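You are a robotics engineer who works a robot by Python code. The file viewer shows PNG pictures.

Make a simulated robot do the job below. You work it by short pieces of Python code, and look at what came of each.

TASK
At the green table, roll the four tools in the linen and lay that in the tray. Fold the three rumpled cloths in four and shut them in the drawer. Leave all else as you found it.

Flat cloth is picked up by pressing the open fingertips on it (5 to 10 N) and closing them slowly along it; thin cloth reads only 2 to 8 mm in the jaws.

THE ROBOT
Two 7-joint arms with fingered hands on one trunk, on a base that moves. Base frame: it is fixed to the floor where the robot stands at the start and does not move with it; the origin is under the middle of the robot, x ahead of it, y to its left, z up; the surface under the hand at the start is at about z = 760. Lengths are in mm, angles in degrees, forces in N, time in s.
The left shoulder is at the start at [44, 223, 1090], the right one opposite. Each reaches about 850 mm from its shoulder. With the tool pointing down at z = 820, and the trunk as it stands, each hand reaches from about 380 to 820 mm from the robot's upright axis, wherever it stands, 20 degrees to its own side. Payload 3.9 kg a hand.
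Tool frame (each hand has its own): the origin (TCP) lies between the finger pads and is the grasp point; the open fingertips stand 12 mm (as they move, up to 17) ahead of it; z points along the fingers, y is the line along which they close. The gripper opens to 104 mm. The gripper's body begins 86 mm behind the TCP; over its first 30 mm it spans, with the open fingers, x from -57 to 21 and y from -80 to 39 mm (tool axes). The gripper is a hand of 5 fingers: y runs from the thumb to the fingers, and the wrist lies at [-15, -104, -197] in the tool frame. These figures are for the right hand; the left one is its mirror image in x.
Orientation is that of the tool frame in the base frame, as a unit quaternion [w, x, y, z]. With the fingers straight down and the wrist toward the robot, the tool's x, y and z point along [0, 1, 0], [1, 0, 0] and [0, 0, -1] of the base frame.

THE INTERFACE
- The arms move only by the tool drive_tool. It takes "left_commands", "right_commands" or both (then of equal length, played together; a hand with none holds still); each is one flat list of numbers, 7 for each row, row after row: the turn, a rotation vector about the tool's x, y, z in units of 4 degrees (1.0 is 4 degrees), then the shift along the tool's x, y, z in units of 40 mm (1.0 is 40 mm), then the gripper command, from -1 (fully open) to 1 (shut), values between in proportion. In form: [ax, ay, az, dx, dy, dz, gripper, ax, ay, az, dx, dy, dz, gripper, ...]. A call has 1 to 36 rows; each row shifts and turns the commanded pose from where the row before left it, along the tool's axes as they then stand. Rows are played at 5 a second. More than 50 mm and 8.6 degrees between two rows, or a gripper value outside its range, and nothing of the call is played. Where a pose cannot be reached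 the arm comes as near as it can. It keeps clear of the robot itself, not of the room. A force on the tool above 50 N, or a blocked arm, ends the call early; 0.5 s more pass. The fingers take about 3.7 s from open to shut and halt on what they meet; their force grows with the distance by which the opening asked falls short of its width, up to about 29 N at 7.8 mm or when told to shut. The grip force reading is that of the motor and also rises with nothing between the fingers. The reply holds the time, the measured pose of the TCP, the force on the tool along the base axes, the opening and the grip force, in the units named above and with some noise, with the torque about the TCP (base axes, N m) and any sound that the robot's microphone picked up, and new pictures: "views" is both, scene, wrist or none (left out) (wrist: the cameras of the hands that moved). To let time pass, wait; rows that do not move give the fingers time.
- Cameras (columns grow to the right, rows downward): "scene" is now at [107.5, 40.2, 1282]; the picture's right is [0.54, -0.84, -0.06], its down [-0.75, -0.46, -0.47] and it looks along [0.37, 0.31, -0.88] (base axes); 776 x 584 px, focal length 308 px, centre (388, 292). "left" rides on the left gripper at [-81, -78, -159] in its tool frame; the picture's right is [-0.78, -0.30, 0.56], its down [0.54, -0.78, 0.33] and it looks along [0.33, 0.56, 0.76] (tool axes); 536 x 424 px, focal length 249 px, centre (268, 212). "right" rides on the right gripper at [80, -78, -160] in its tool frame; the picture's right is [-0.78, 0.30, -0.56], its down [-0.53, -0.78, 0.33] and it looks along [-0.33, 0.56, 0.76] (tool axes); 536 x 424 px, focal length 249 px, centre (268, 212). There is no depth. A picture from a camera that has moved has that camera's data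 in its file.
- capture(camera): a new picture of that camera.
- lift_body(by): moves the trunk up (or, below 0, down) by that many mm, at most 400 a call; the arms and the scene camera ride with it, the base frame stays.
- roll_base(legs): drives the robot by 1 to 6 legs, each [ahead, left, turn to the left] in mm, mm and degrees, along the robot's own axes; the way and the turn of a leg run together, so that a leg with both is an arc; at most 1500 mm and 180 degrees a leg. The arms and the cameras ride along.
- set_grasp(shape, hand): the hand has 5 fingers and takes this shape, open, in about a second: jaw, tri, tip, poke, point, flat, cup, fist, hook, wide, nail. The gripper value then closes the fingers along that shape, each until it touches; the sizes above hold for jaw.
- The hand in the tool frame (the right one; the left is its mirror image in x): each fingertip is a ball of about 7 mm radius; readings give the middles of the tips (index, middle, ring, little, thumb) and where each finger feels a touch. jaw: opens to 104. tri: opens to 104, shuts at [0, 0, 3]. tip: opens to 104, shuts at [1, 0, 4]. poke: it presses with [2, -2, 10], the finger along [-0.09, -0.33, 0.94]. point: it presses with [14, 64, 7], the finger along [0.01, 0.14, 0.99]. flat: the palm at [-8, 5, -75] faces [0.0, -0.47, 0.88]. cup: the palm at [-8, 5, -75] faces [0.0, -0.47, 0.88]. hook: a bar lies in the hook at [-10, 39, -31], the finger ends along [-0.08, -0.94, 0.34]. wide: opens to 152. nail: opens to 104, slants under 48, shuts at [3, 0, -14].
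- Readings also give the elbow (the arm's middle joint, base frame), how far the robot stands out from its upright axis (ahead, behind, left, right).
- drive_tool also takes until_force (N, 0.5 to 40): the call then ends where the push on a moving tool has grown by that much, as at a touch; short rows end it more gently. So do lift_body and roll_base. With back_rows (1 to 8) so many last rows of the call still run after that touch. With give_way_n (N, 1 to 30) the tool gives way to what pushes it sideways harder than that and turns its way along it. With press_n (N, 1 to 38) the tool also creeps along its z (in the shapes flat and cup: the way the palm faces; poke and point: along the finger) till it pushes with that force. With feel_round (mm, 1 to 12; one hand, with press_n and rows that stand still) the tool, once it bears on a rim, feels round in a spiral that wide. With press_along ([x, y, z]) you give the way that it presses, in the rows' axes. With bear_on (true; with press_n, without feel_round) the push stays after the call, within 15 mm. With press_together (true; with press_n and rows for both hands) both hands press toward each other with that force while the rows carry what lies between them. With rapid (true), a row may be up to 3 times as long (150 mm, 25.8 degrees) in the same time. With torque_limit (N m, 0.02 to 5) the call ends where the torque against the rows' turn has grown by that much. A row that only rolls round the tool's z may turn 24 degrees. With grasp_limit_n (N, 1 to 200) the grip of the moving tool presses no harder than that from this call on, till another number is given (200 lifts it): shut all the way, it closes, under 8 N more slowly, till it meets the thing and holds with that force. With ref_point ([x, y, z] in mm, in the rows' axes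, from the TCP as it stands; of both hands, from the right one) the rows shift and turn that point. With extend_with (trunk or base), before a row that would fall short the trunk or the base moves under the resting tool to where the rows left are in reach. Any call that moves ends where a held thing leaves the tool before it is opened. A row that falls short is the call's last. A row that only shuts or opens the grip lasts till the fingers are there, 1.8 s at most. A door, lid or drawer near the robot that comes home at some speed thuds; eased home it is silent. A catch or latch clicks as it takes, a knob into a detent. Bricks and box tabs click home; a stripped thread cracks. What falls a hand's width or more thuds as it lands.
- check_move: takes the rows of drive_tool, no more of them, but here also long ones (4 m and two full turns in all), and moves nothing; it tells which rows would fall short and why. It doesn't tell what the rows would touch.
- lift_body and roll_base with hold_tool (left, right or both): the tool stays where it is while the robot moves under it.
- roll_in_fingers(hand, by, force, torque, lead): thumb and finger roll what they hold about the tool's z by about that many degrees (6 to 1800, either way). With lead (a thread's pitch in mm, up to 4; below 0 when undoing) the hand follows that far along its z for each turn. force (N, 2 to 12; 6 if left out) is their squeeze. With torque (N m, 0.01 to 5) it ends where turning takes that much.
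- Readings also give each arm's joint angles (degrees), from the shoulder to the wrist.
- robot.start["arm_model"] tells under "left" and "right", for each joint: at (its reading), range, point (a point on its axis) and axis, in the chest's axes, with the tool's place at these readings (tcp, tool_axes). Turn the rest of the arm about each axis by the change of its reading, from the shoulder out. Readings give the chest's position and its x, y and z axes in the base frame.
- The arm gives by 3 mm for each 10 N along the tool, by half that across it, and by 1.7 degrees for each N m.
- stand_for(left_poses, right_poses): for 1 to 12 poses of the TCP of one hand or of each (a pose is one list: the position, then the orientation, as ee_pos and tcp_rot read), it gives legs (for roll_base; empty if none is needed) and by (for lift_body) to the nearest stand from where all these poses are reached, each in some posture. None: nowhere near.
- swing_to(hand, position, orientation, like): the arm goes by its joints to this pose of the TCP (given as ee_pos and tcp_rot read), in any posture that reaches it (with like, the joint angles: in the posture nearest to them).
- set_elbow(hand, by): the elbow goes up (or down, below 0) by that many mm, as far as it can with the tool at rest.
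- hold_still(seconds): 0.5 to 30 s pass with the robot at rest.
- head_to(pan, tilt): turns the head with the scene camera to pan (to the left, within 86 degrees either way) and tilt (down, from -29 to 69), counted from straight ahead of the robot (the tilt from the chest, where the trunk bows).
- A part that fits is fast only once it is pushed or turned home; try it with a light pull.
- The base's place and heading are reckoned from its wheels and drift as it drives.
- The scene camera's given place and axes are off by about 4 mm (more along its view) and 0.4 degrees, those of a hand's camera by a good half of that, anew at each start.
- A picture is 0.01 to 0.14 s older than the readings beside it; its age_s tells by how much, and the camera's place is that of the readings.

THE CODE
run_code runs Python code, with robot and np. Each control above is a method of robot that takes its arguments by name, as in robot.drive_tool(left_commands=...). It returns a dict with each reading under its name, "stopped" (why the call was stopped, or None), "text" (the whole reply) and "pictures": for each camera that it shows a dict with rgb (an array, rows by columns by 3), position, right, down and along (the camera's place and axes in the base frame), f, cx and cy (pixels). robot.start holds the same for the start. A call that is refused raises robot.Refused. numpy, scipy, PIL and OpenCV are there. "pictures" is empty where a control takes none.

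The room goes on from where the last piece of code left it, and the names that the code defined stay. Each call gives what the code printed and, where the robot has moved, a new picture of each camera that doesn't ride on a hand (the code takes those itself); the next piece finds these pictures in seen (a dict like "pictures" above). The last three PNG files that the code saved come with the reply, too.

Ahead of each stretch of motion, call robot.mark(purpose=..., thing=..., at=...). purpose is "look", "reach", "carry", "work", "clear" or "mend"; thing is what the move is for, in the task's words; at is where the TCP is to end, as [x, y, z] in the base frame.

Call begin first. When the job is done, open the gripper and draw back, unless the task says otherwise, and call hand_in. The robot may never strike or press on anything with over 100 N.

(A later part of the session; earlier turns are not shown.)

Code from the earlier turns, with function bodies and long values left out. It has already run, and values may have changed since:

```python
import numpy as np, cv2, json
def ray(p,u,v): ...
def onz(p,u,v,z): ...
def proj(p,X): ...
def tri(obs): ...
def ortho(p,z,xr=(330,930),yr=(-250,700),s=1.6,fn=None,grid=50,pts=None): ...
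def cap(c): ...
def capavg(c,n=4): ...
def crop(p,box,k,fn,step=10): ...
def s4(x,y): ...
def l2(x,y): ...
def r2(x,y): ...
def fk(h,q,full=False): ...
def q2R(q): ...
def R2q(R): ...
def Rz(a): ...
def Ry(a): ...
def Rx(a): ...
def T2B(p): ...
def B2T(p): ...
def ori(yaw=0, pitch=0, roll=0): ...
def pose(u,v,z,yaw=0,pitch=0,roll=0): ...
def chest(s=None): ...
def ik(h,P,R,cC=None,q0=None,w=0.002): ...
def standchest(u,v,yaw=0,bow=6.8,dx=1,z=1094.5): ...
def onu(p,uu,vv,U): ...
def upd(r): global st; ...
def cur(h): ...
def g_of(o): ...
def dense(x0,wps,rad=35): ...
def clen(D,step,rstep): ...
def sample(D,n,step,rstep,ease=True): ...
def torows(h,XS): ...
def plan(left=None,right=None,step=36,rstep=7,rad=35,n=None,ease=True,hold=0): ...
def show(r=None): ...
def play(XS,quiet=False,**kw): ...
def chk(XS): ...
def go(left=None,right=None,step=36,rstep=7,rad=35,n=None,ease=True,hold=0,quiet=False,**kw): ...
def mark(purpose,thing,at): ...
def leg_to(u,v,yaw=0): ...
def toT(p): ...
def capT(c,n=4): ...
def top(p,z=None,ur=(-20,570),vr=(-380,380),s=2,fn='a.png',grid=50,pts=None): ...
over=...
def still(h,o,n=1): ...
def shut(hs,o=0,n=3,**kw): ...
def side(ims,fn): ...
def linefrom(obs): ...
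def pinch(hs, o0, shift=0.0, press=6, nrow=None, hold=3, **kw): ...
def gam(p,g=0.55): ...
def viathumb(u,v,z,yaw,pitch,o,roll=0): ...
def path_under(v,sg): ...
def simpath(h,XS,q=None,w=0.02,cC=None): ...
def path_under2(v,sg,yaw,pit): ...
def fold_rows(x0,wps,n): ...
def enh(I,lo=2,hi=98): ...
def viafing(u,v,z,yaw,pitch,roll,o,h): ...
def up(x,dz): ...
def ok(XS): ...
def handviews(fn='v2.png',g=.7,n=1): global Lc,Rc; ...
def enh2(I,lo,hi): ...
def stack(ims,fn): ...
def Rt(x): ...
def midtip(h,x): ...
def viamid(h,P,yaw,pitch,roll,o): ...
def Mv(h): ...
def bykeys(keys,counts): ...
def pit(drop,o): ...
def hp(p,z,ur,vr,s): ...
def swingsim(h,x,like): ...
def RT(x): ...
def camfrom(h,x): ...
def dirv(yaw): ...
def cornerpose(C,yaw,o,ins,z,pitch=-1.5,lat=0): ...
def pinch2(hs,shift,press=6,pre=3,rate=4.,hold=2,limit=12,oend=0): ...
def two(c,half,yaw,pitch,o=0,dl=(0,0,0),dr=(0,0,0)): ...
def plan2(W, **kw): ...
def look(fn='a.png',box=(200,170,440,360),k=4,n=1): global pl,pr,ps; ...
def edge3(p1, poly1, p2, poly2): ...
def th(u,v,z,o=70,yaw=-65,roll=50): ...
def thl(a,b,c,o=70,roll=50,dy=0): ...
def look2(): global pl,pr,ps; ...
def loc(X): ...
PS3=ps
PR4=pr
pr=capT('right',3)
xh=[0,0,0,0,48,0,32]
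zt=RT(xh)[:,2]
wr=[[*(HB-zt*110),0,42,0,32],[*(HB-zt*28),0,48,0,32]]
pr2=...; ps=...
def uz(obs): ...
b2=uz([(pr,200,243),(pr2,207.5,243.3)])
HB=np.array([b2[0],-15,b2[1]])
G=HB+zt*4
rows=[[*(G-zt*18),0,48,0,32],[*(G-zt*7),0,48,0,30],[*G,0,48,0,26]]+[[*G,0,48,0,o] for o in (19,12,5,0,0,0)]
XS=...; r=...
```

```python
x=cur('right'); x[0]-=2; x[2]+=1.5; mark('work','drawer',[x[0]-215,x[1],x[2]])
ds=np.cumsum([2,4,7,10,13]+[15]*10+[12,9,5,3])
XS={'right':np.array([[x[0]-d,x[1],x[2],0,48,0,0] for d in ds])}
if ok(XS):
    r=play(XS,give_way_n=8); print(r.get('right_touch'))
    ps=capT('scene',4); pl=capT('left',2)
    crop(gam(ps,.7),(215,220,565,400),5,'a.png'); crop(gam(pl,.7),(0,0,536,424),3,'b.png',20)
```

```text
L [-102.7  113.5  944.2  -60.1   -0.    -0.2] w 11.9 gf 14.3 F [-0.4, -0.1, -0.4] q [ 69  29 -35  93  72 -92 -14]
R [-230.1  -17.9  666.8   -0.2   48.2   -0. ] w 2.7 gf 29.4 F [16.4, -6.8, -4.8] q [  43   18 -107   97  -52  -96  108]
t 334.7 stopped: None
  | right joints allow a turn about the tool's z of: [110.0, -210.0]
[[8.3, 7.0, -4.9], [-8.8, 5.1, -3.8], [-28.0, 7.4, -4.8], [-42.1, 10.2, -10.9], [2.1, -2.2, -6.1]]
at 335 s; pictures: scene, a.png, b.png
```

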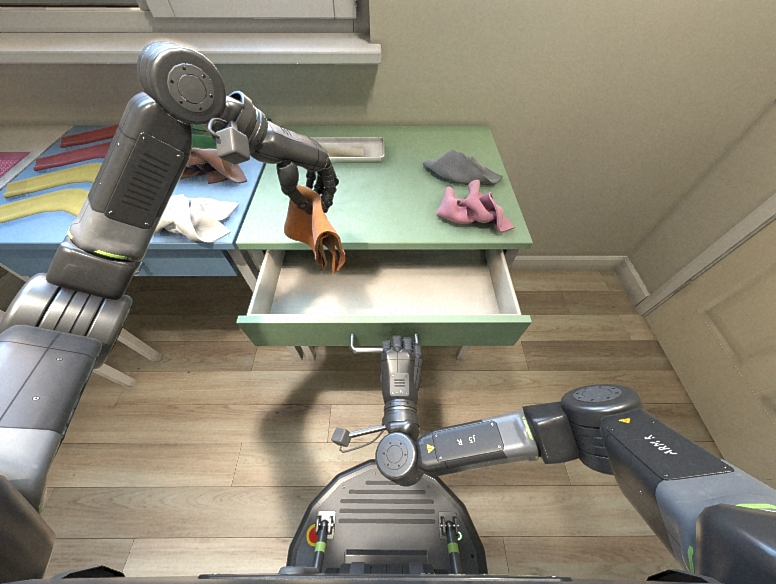

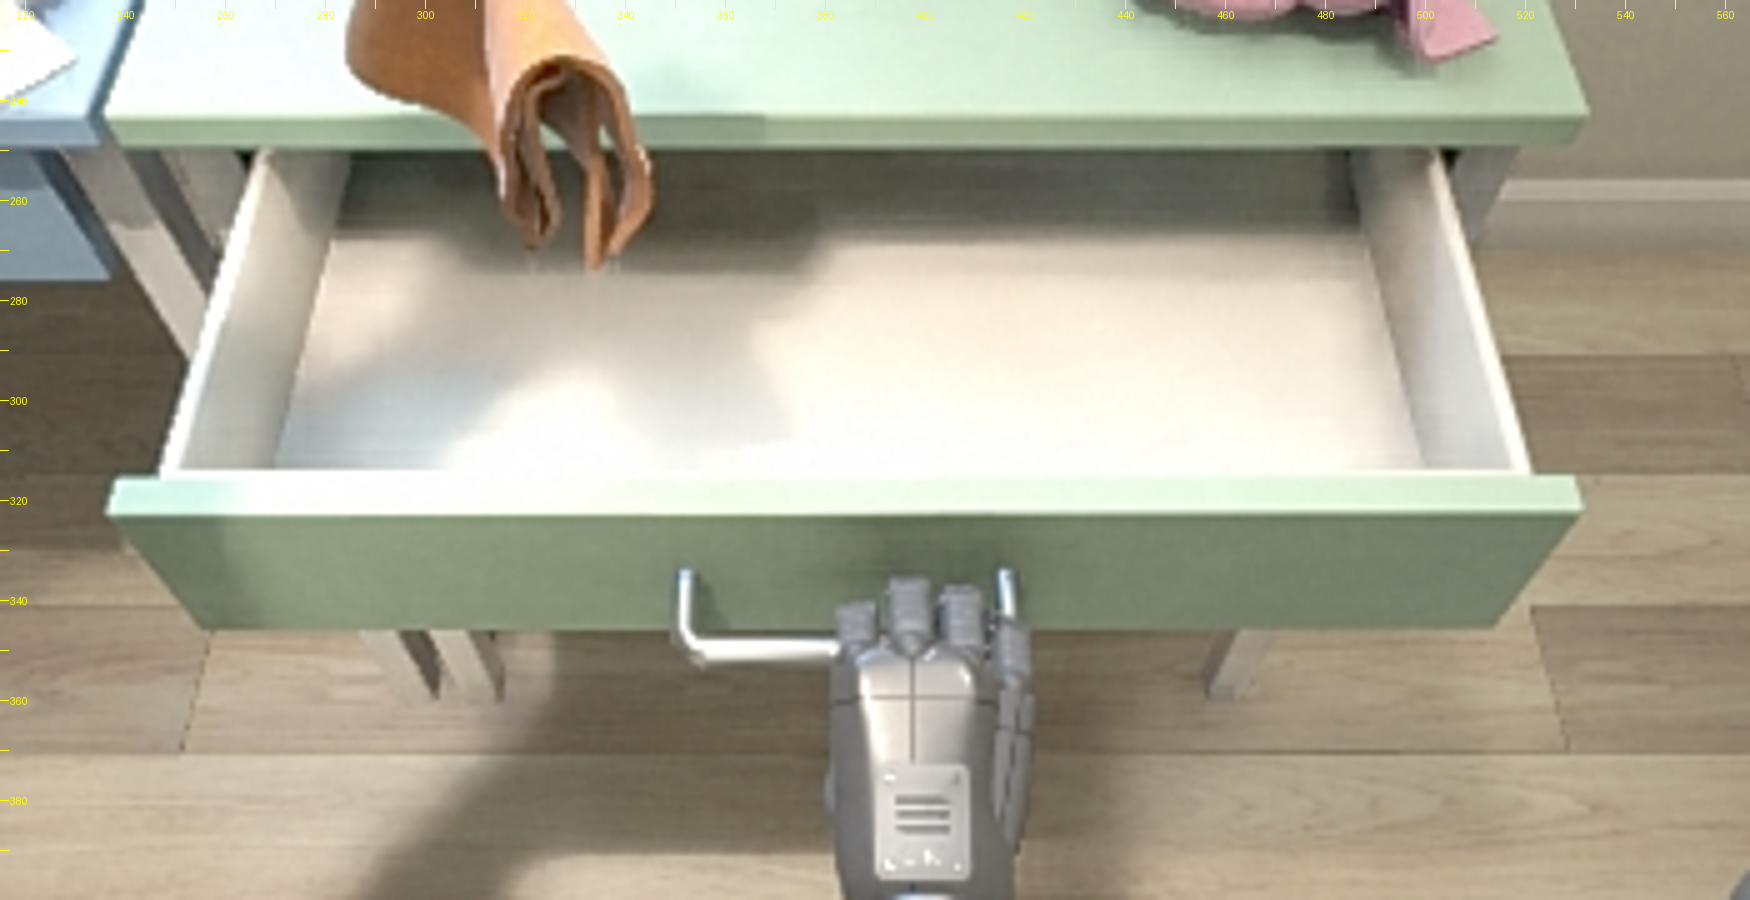

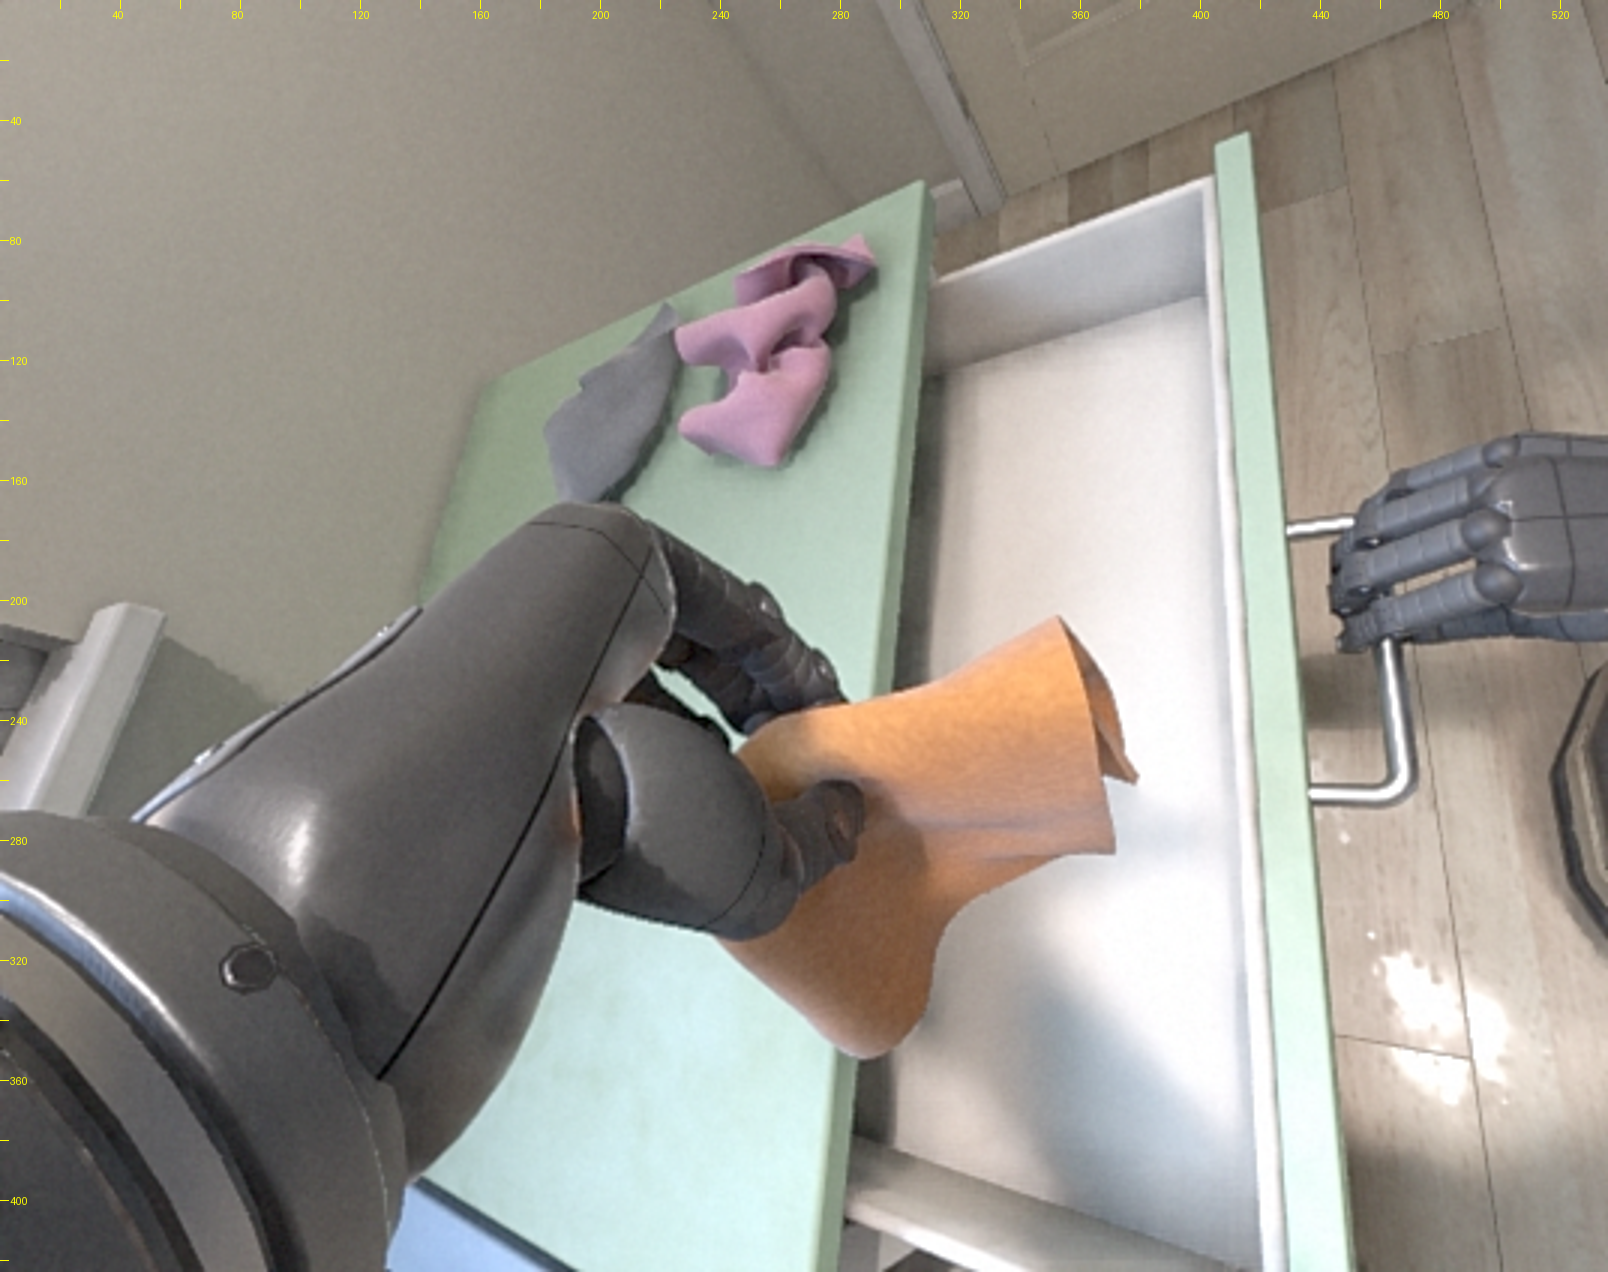

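```python
def plane2(obs,ax):
    A=np.zeros((2,2)); b=np.zeros(2)
    for p,a,c in obs:
        o,d=ray(p,a,c); o=o[ax]; d=d[ax]/np.linalg.norm(d[ax]); M=np.eye(2)-np.outer(d,d); A+=M; b+=M@o
    return np.linalg.solve(A,b).round(1)
print('right floor line',plane2([(ps,497,303),(pl,380,104.5)],[1,2]),'right wall top',plane2([(ps,516,303),(pl,380,68)],[1,2]))
print('left floor line',plane2([(ps,272.5,303),(pl,350,400)],[1,2]),'left wall top',plane2([(ps,252,303),(pl,320,415)],[1,2]))
print('front top corners',tri([(ps,531.3,321.7),(pl,416,43.7)]),tri([(ps,528.5,315.3),(pl,404.7,48.3)]))
for z in (625,630,635): print(z,onz(pl,401,98.5,z).round(),onz(ps,499.5,314,z).round(),onz(ps,270,314,z).round(),onz(pl,350,400,z).round())
x=cur('right')
rows=[[x[0]+1,x[1],x[2]+.5,0,48,0,0],[x[0]+2,x[1]-1,x[2]+1,0,48,0,6]]+[[x[0]-1,x[1]-1,x[2]+3,0,48,0,o] for o in (12,18,24,30,34)]
mark('clear','drawer',rows[-1][:3])
r=play({'right':np.array(rows)})
p2=capT('scene',2); crop(gam(p2,.7),(215,220,565,400),4,'a.png')
```

```text
right floor line [-289.5  625.5] right wall top [-292.5  717.6]
left floor line [273.8 653.3] left wall top [268.5 759.5]
front top corners (array([-199.99321513, -306.3116079 ,  729.07249063]), [array([-0.4,  0.6]), array([-0.7, -0.5])]) (array([-183.11849763, -305.84320821,  728.1761407 ]), [array([-0.1,  0.2]), array([-0.2, -0.2])])
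625 [-164. -289.  625.] [-118. -289.  625.] [-116.  286.  625.] [-71. 282. 625.]
630 [-164. -285.  630.] [-121. -287.  630.] [-119.  283.  630.] [-72. 281. 630.]
635 [-165. -280.  635.] [-124. -285.  635.] [-122.  281.  635.] [-74. 279. 635.]
L [-103.6  113.8  944.6  -60.1   -0.    -0.2] w 11.9 gf 14.4 F [0.0, 0.0, -0.5] q [ 69  29 -35  93  72 -92 -14]
R [-239.8  -15.5  674.    -0.8   48.3    0.9] w 33.5 gf 0.1 F [0.1, 0.0, -0.8] q [  43   18 -107   99  -52  -97  108]
t 336.8 stopped: None
  | right joints allow a turn about the tool's z of: [110.0, -210.0]
at 337 s; pictures: scene, a.png
```

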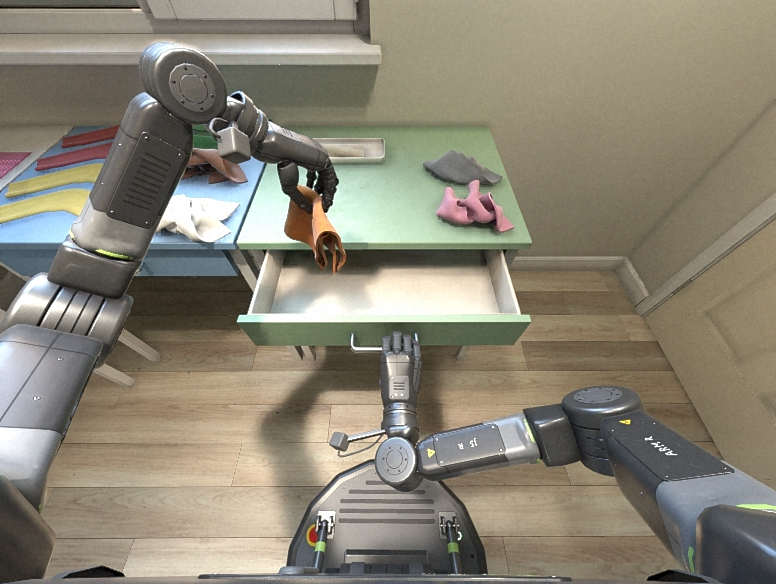

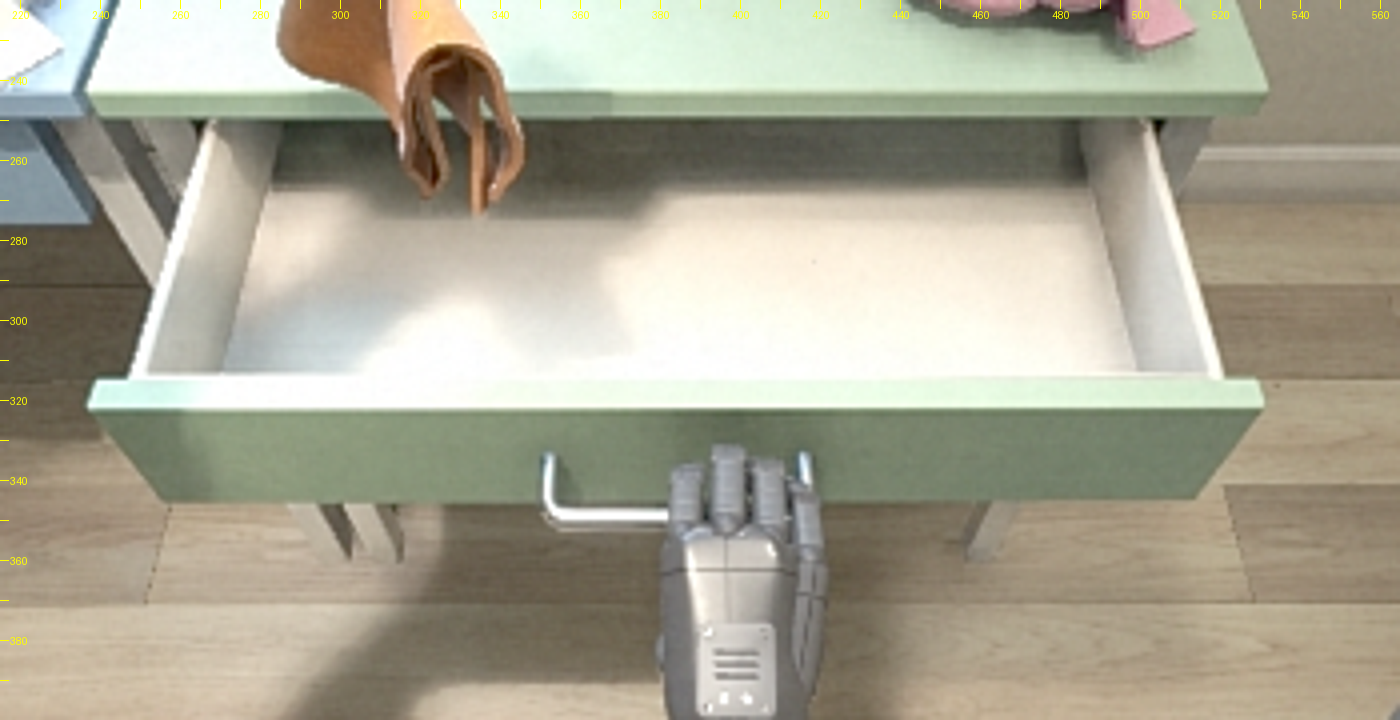

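```python
wr=[[-266,-18,700,0,48,0,36],[-280,-140,790,8,38,0,42],[-215,-270,900,10,20,0,46]]
wl=[[-86,40,880,-85,12,0,0],[-84,-25,790,-90,28,0,0],[-84,-28,752,-90,30,0,0]]
XS=plan(left=wl,right=wr,step=28,rad=25)
print(len(XS['right']),simpath('left',XS['left'])[-1],simpath('right',XS['right'])[-1])
if ok(XS):
    mark('carry','orange cloth',wl[-1][:3])
    r=play(XS); ps=capT('scene',2); pl=capT('left',1)
    a=crop(gam(ps,.7),(310,200,470,340),6,'a.png'); b=crop(gam(pl,.7),(150,100,480,424),3,'b.png',20); side([a,b],'a.png')
```

```text
16 (array([ 52,   8, -30,  54,  92, -74, -80]), np.float64(0.0)) (array([ 102,   84, -106,  142,   29,  -51,   70]), np.float64(0.0))
CHECK: ['right hand would fall short: row 9, 10, 11, 12, 13, 14, 15, 16 (row 9: joint 4 at its end (1 is at the shoulder); short by 8.0 mm and 1.0 degrees; another posture of the arm reaches the last pose; with extend_with the robot looks for a place from which the rows are in reach)']
at 337 s; pictures: scene
```

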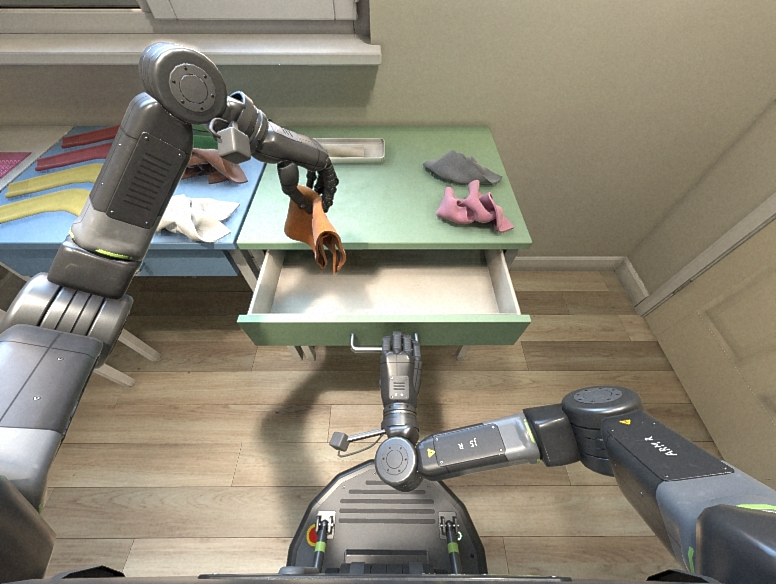

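```python
wr=[[-264,-18,698,0,48,0,36],[-258,-75,775,8,34,0,42],[-200,-170,830,12,18,0,46],[-130,-280,880,15,12,0,46]]
XS=plan(left=wl,right=wr,step=28,rad=25)
print(len(XS['right']),simpath('left',XS['left'])[-1],[q[3] for q,e in simpath('right',XS['right'])])
if ok(XS):
    mark('carry','orange cloth',wl[-1][:3])
    r=play(XS); ps=capT('scene',2); pl=capT('left',1)
    a=crop(gam(ps,.7),(310,200,470,340),6,'a.png'); b=crop(gam(pl,.7),(150,100,480,424),3,'b.png',20); side([a,b],'a.png')
```

```text
16 (array([ 52,   8, -30,  54,  92, -74, -80]), np.float64(0.0)) [np.int64(102), np.int64(110), np.int64(118), np.int64(126), np.int64(132), np.int64(136), np.int64(138), np.int64(139), np.int64(138), np.int64(136), np.int64(134), np.int64(131), np.int64(127), np.int64(123), np.int64(120), np.int64(119)]
L [-83.6 -27.8 751.6 -89.9  29.7  -0.2] w 10.5 gf 14.2 F [-0.2, -0.1, -0.5] q [ 52   8 -30  54  91 -74 -79]
R [-128.9 -280.   879.3   15.2   12.     0.2] w 44.6 gf 0.0 F [-0.1, 0.2, -0.9] q [ 87  72 -86 119  52 -47  45]
t 341.2 stopped: None
  | left joints allow a turn about the tool's z of: [30.0, -160.0] | right joints allow a turn about the tool's z of: [130.0, -200.0]
at 342 s; pictures: scene, b.png, a.png
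```

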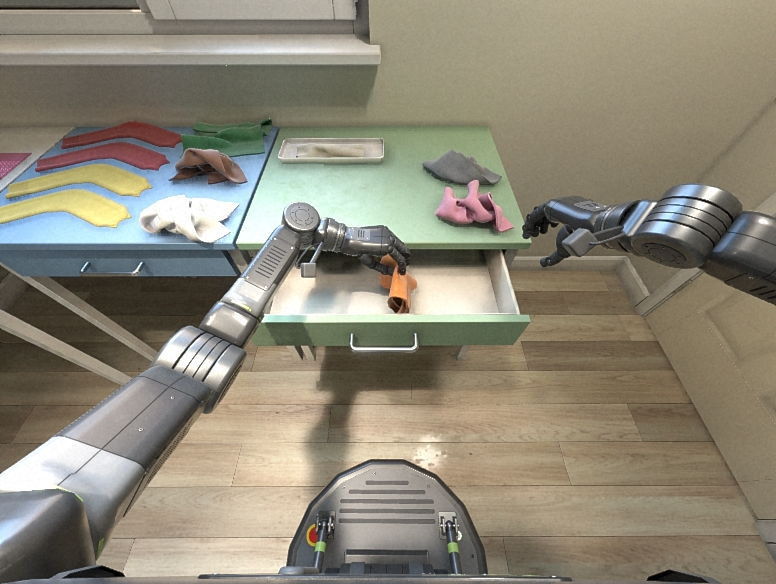

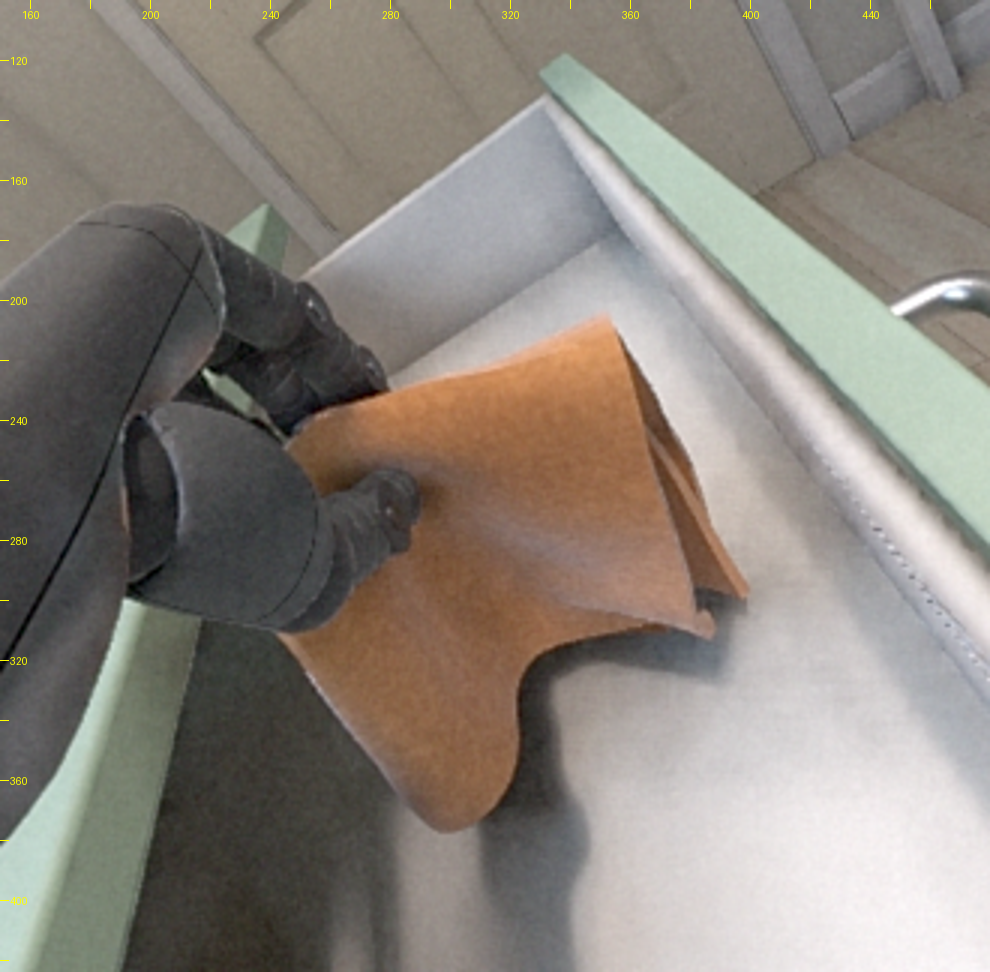

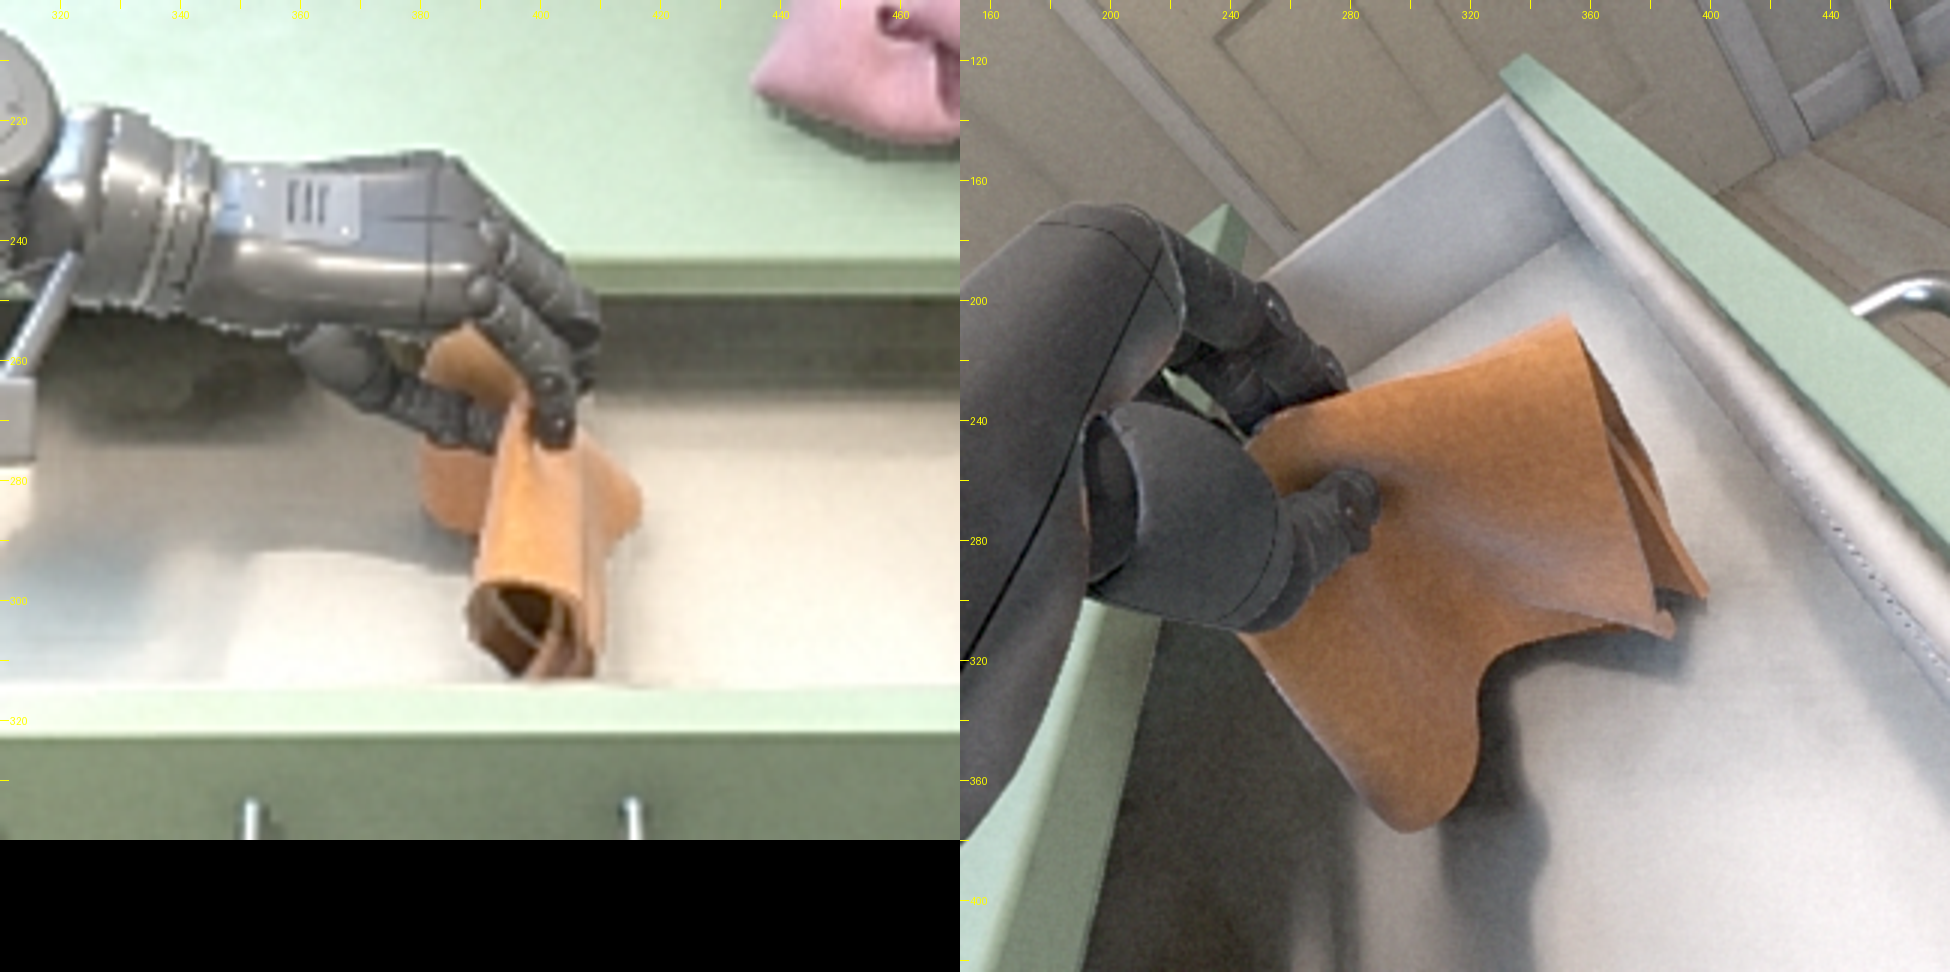

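```python
import inspect
show()
```

```text
L [-83.6 -27.8 751.6 -89.9  29.7  -0.2] w 10.5 gf 14.2 F [-0.2, -0.1, -0.5] q [ 52   8 -30  54  91 -74 -79]
R [-128.9 -280.   879.3   15.2   12.     0.2] w 44.6 gf 0.0 F [-0.1, 0.2, -0.9] q [ 87  72 -86 119  52 -47  45]
at 342 s; pictures: none, as the robot has not moved
```

```python
ps=capT('scene',2); pl=capT('left',2); pr=capT('right',2)
from PIL import Image
Image.fromarray(gam(ps,.8)['rgb'].astype(np.uint8)).resize((1552,1168),Image.LANCZOS).save('a.png')
side([over(gam(pl,.7),[],None,1.8,(0,0,536,424)) if False else Image.fromarray(gam(pl,.7)['rgb'].astype(np.uint8)).resize((964,763),Image.LANCZOS),Image.fromarray(gam(pr,.7)['rgb'].astype(np.uint8)).resize((964,763),Image.LANCZOS)],'b.png')
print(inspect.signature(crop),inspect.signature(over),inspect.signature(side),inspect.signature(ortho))
```

```text
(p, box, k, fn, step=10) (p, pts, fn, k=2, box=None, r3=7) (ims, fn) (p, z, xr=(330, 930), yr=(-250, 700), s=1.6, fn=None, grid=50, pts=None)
at 342 s; pictures: a.png, b.png
```

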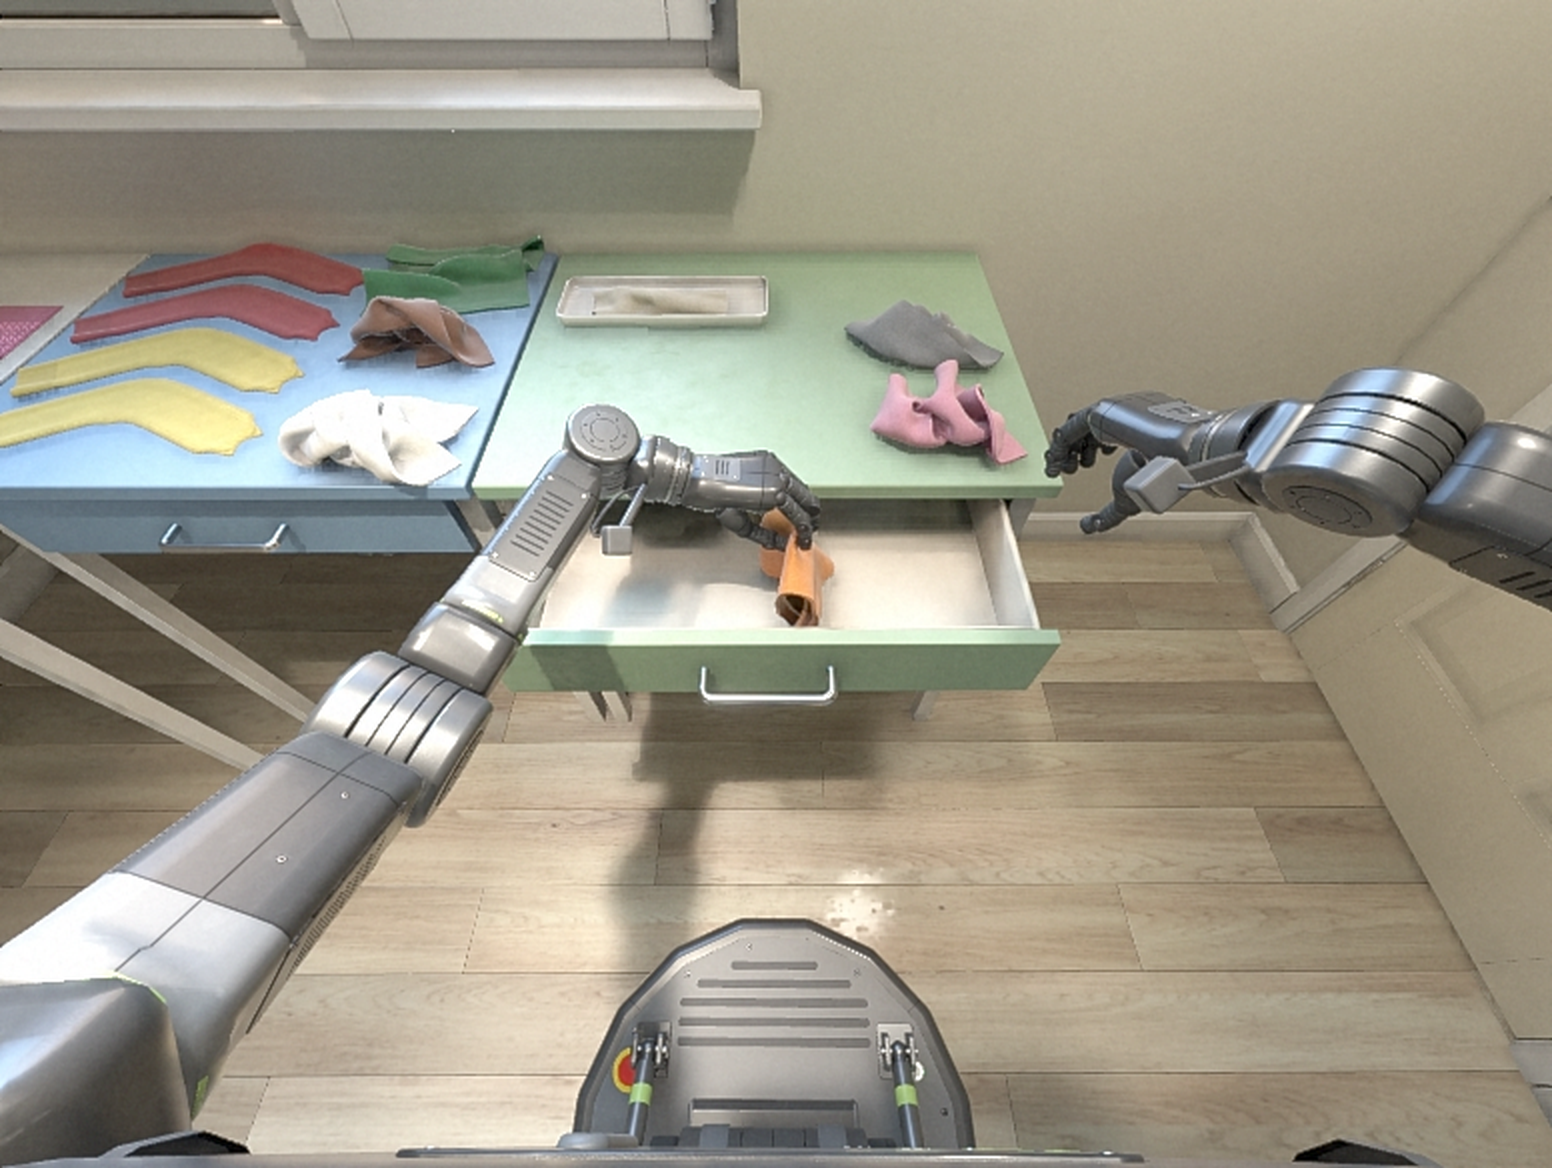

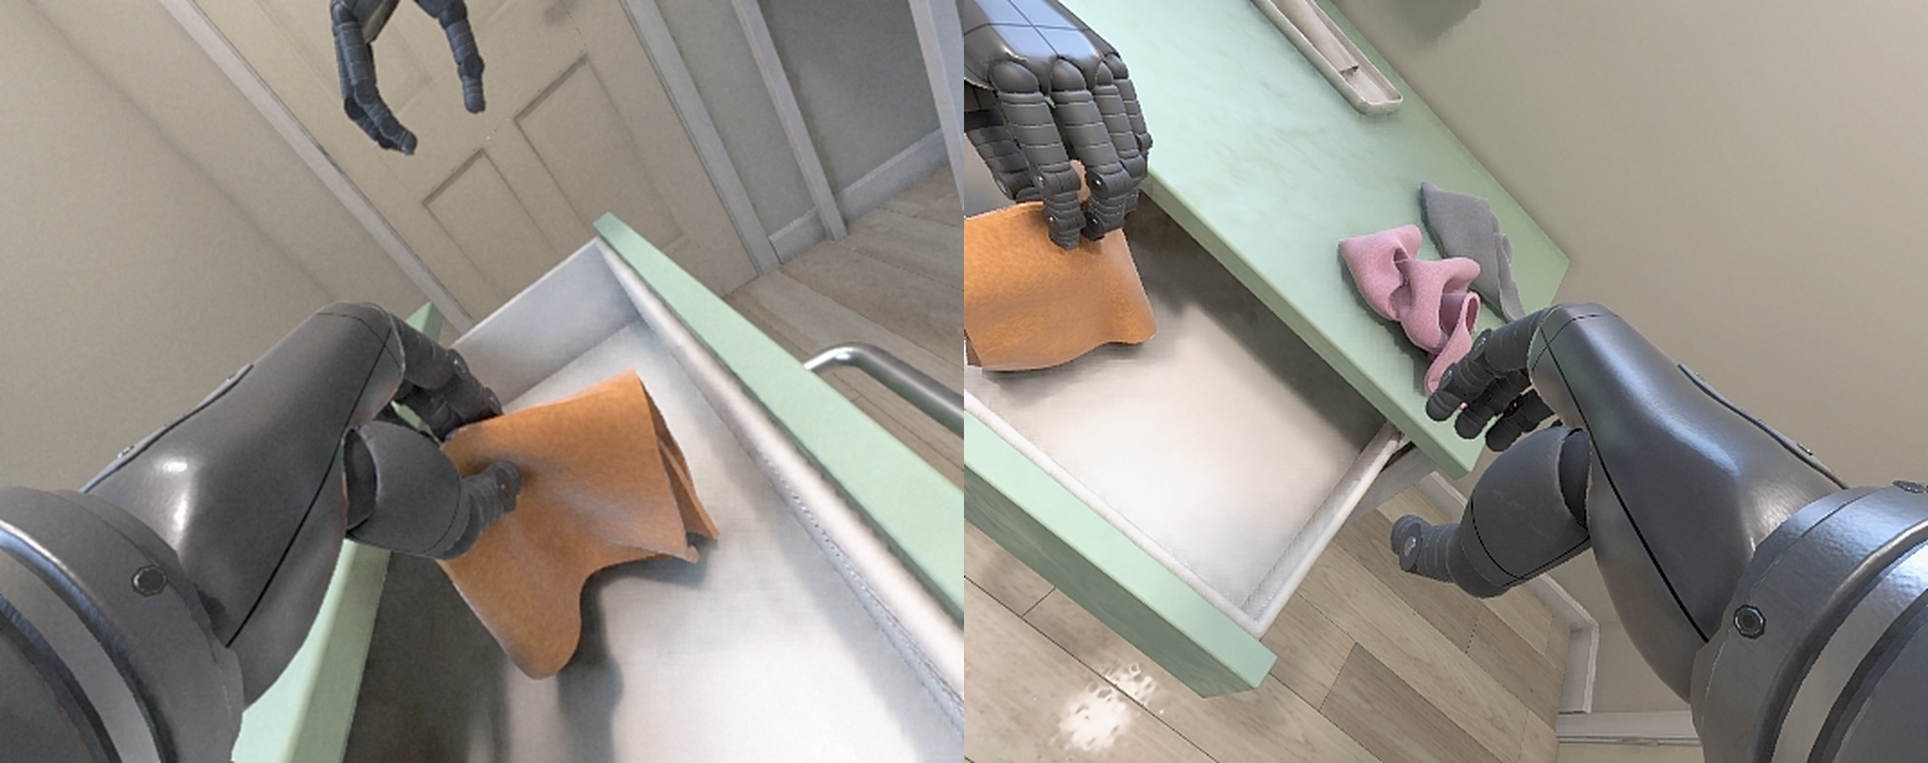

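```python
mark('carry','orange cloth',[-84,150,654])
XS=plan(left=[[-84,15,731,-90,29,0,0],[-84,80,700,-90,27,0,0],[-84,110,682,-90,26,0,0]],step=18)
print(len(XS['left']))
r=play(XS)
def views(n=2,g=.7):
    global ps,pl,pr
    ps=capT('scene',n); pl=capT('left',n); pr=capT('right',n)
    side([Image.fromarray(gam(p,g)['rgb'].astype(np.uint8)).resize((964,763),Image.LANCZOS) for p in (pl,pr)],'b.png')
views(); crop(gam(ps,.8),(280,200,540,350),5,'a.png')
```

```text
11
L [-82.8 110.1 681.7 -89.9  26.4   0. ] w 10.5 gf 14.2 F [-0.6, 0.0, -0.2] q [ 52  16 -26  39  94 -83 -98]
R [-129.1 -279.9  879.3   15.2   12.     0.2] w 44.6 gf 0.1 F [-0.2, 0.3, -1.0] q [ 87  72 -86 119  52 -47  45]
t 344.0 stopped: None
  | left joints allow a turn about the tool's z of: [10.0, -230.0]
at 344 s; pictures: scene, b.png, a.png
```

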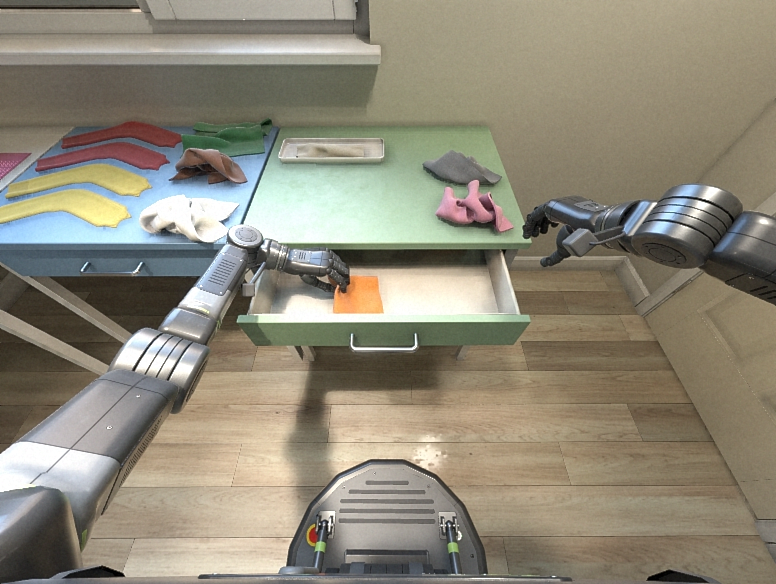

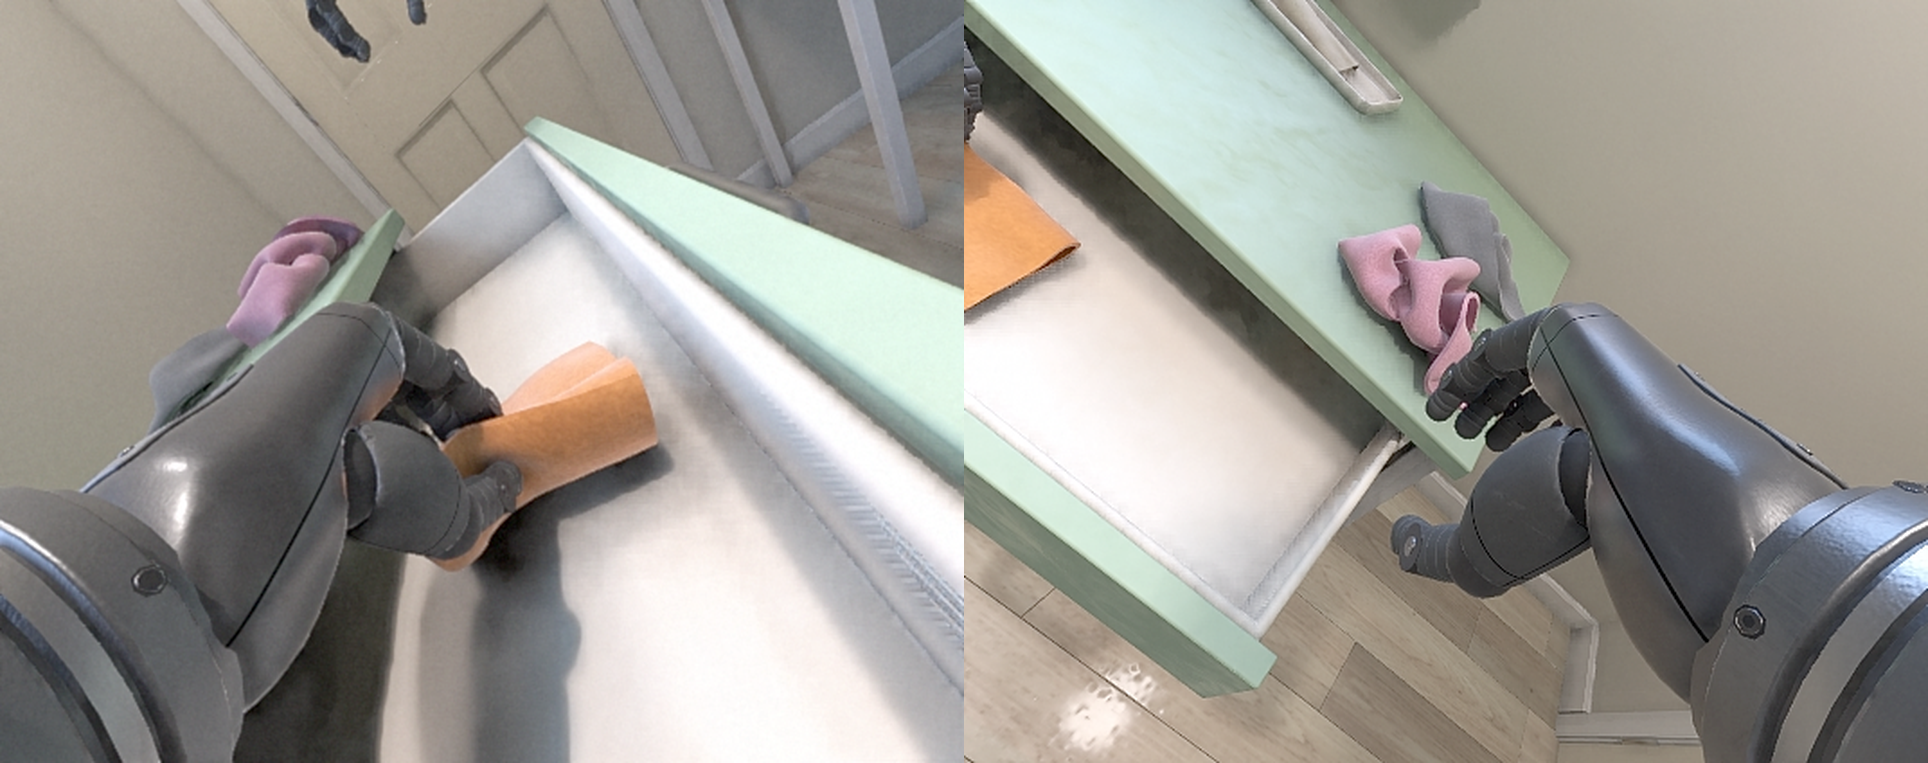

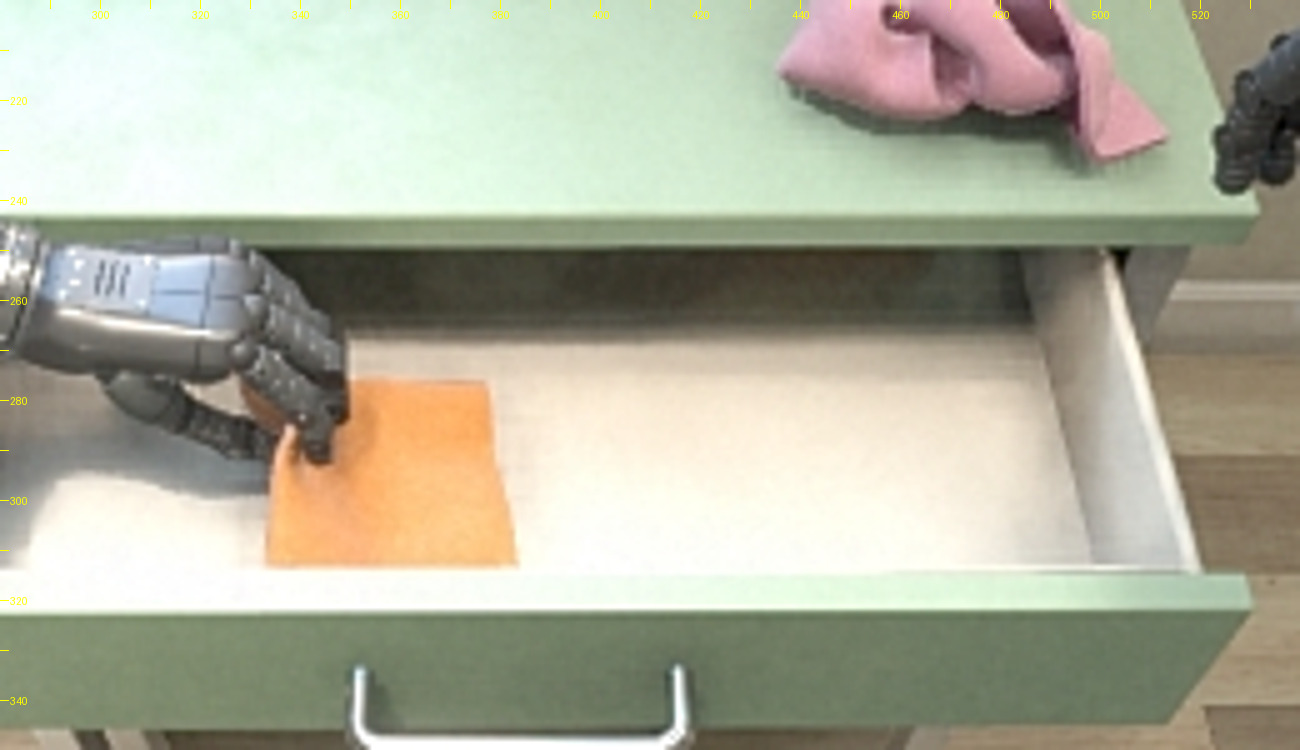

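```python
XS=plan(left=[[-83,135,662,-90,25,0,0],[-83,150,652,-90,25,0,0]],step=14)
print(chk(XS) if 'chk' in globals() else '')
r=play(XS,until_force=8)
views(); crop(gam(ps,.8),(280,200,540,350),5,'a.png')
```

```text
check: every row is in reach
left fingertips at the last pose, as now bent (base frame): [[365.0, 403.0, 654.0], [381.0, 399.0, 654.0], [399.0, 400.0, 655.0], [415.0, 401.0, 667.0], [375.0, 421.0, 648.0]]
{'stopped': None, 'text': 'every row is in reach\nleft fingertips at the last pose, as now bent (base frame): [[365.0, 403.0, 654.0], [381.0, 399.0, 654.0], [399.0, 400.0, 655.0], [415.0, 401.0, 667.0], [375.0, 421.0, 648.0]]', 'every row is in reach': '', 'left fingertips at the last pose, as now bent (base frame)': [[365.0, 403.0, 654.0], [381.0, 399.0, 654.0], [399.0, 400.0, 655.0], [415.0, 401.0, 667.0], [375.0, 421.0, 648.0]], 'pictures': {}}
L [-83.  148.6 654.6 -90.6  25.1   0.5] w 10.5 gf 13.7 F [-1.1, -2.2, 4.4] q [  57   16  -26   24   93  -86 -109]
R [-129.3 -280.3  879.3   15.2   12.     0.2] w 44.6 gf 0.2 F [0.0, 0.3, -0.9] q [ 87  72 -86 118  52 -47  45]
t 346.5 stopped: None
  | left joints allow a turn about the tool's z of: [0.0, -220.0]
at 348 s; pictures: scene, b.png, a.png
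```

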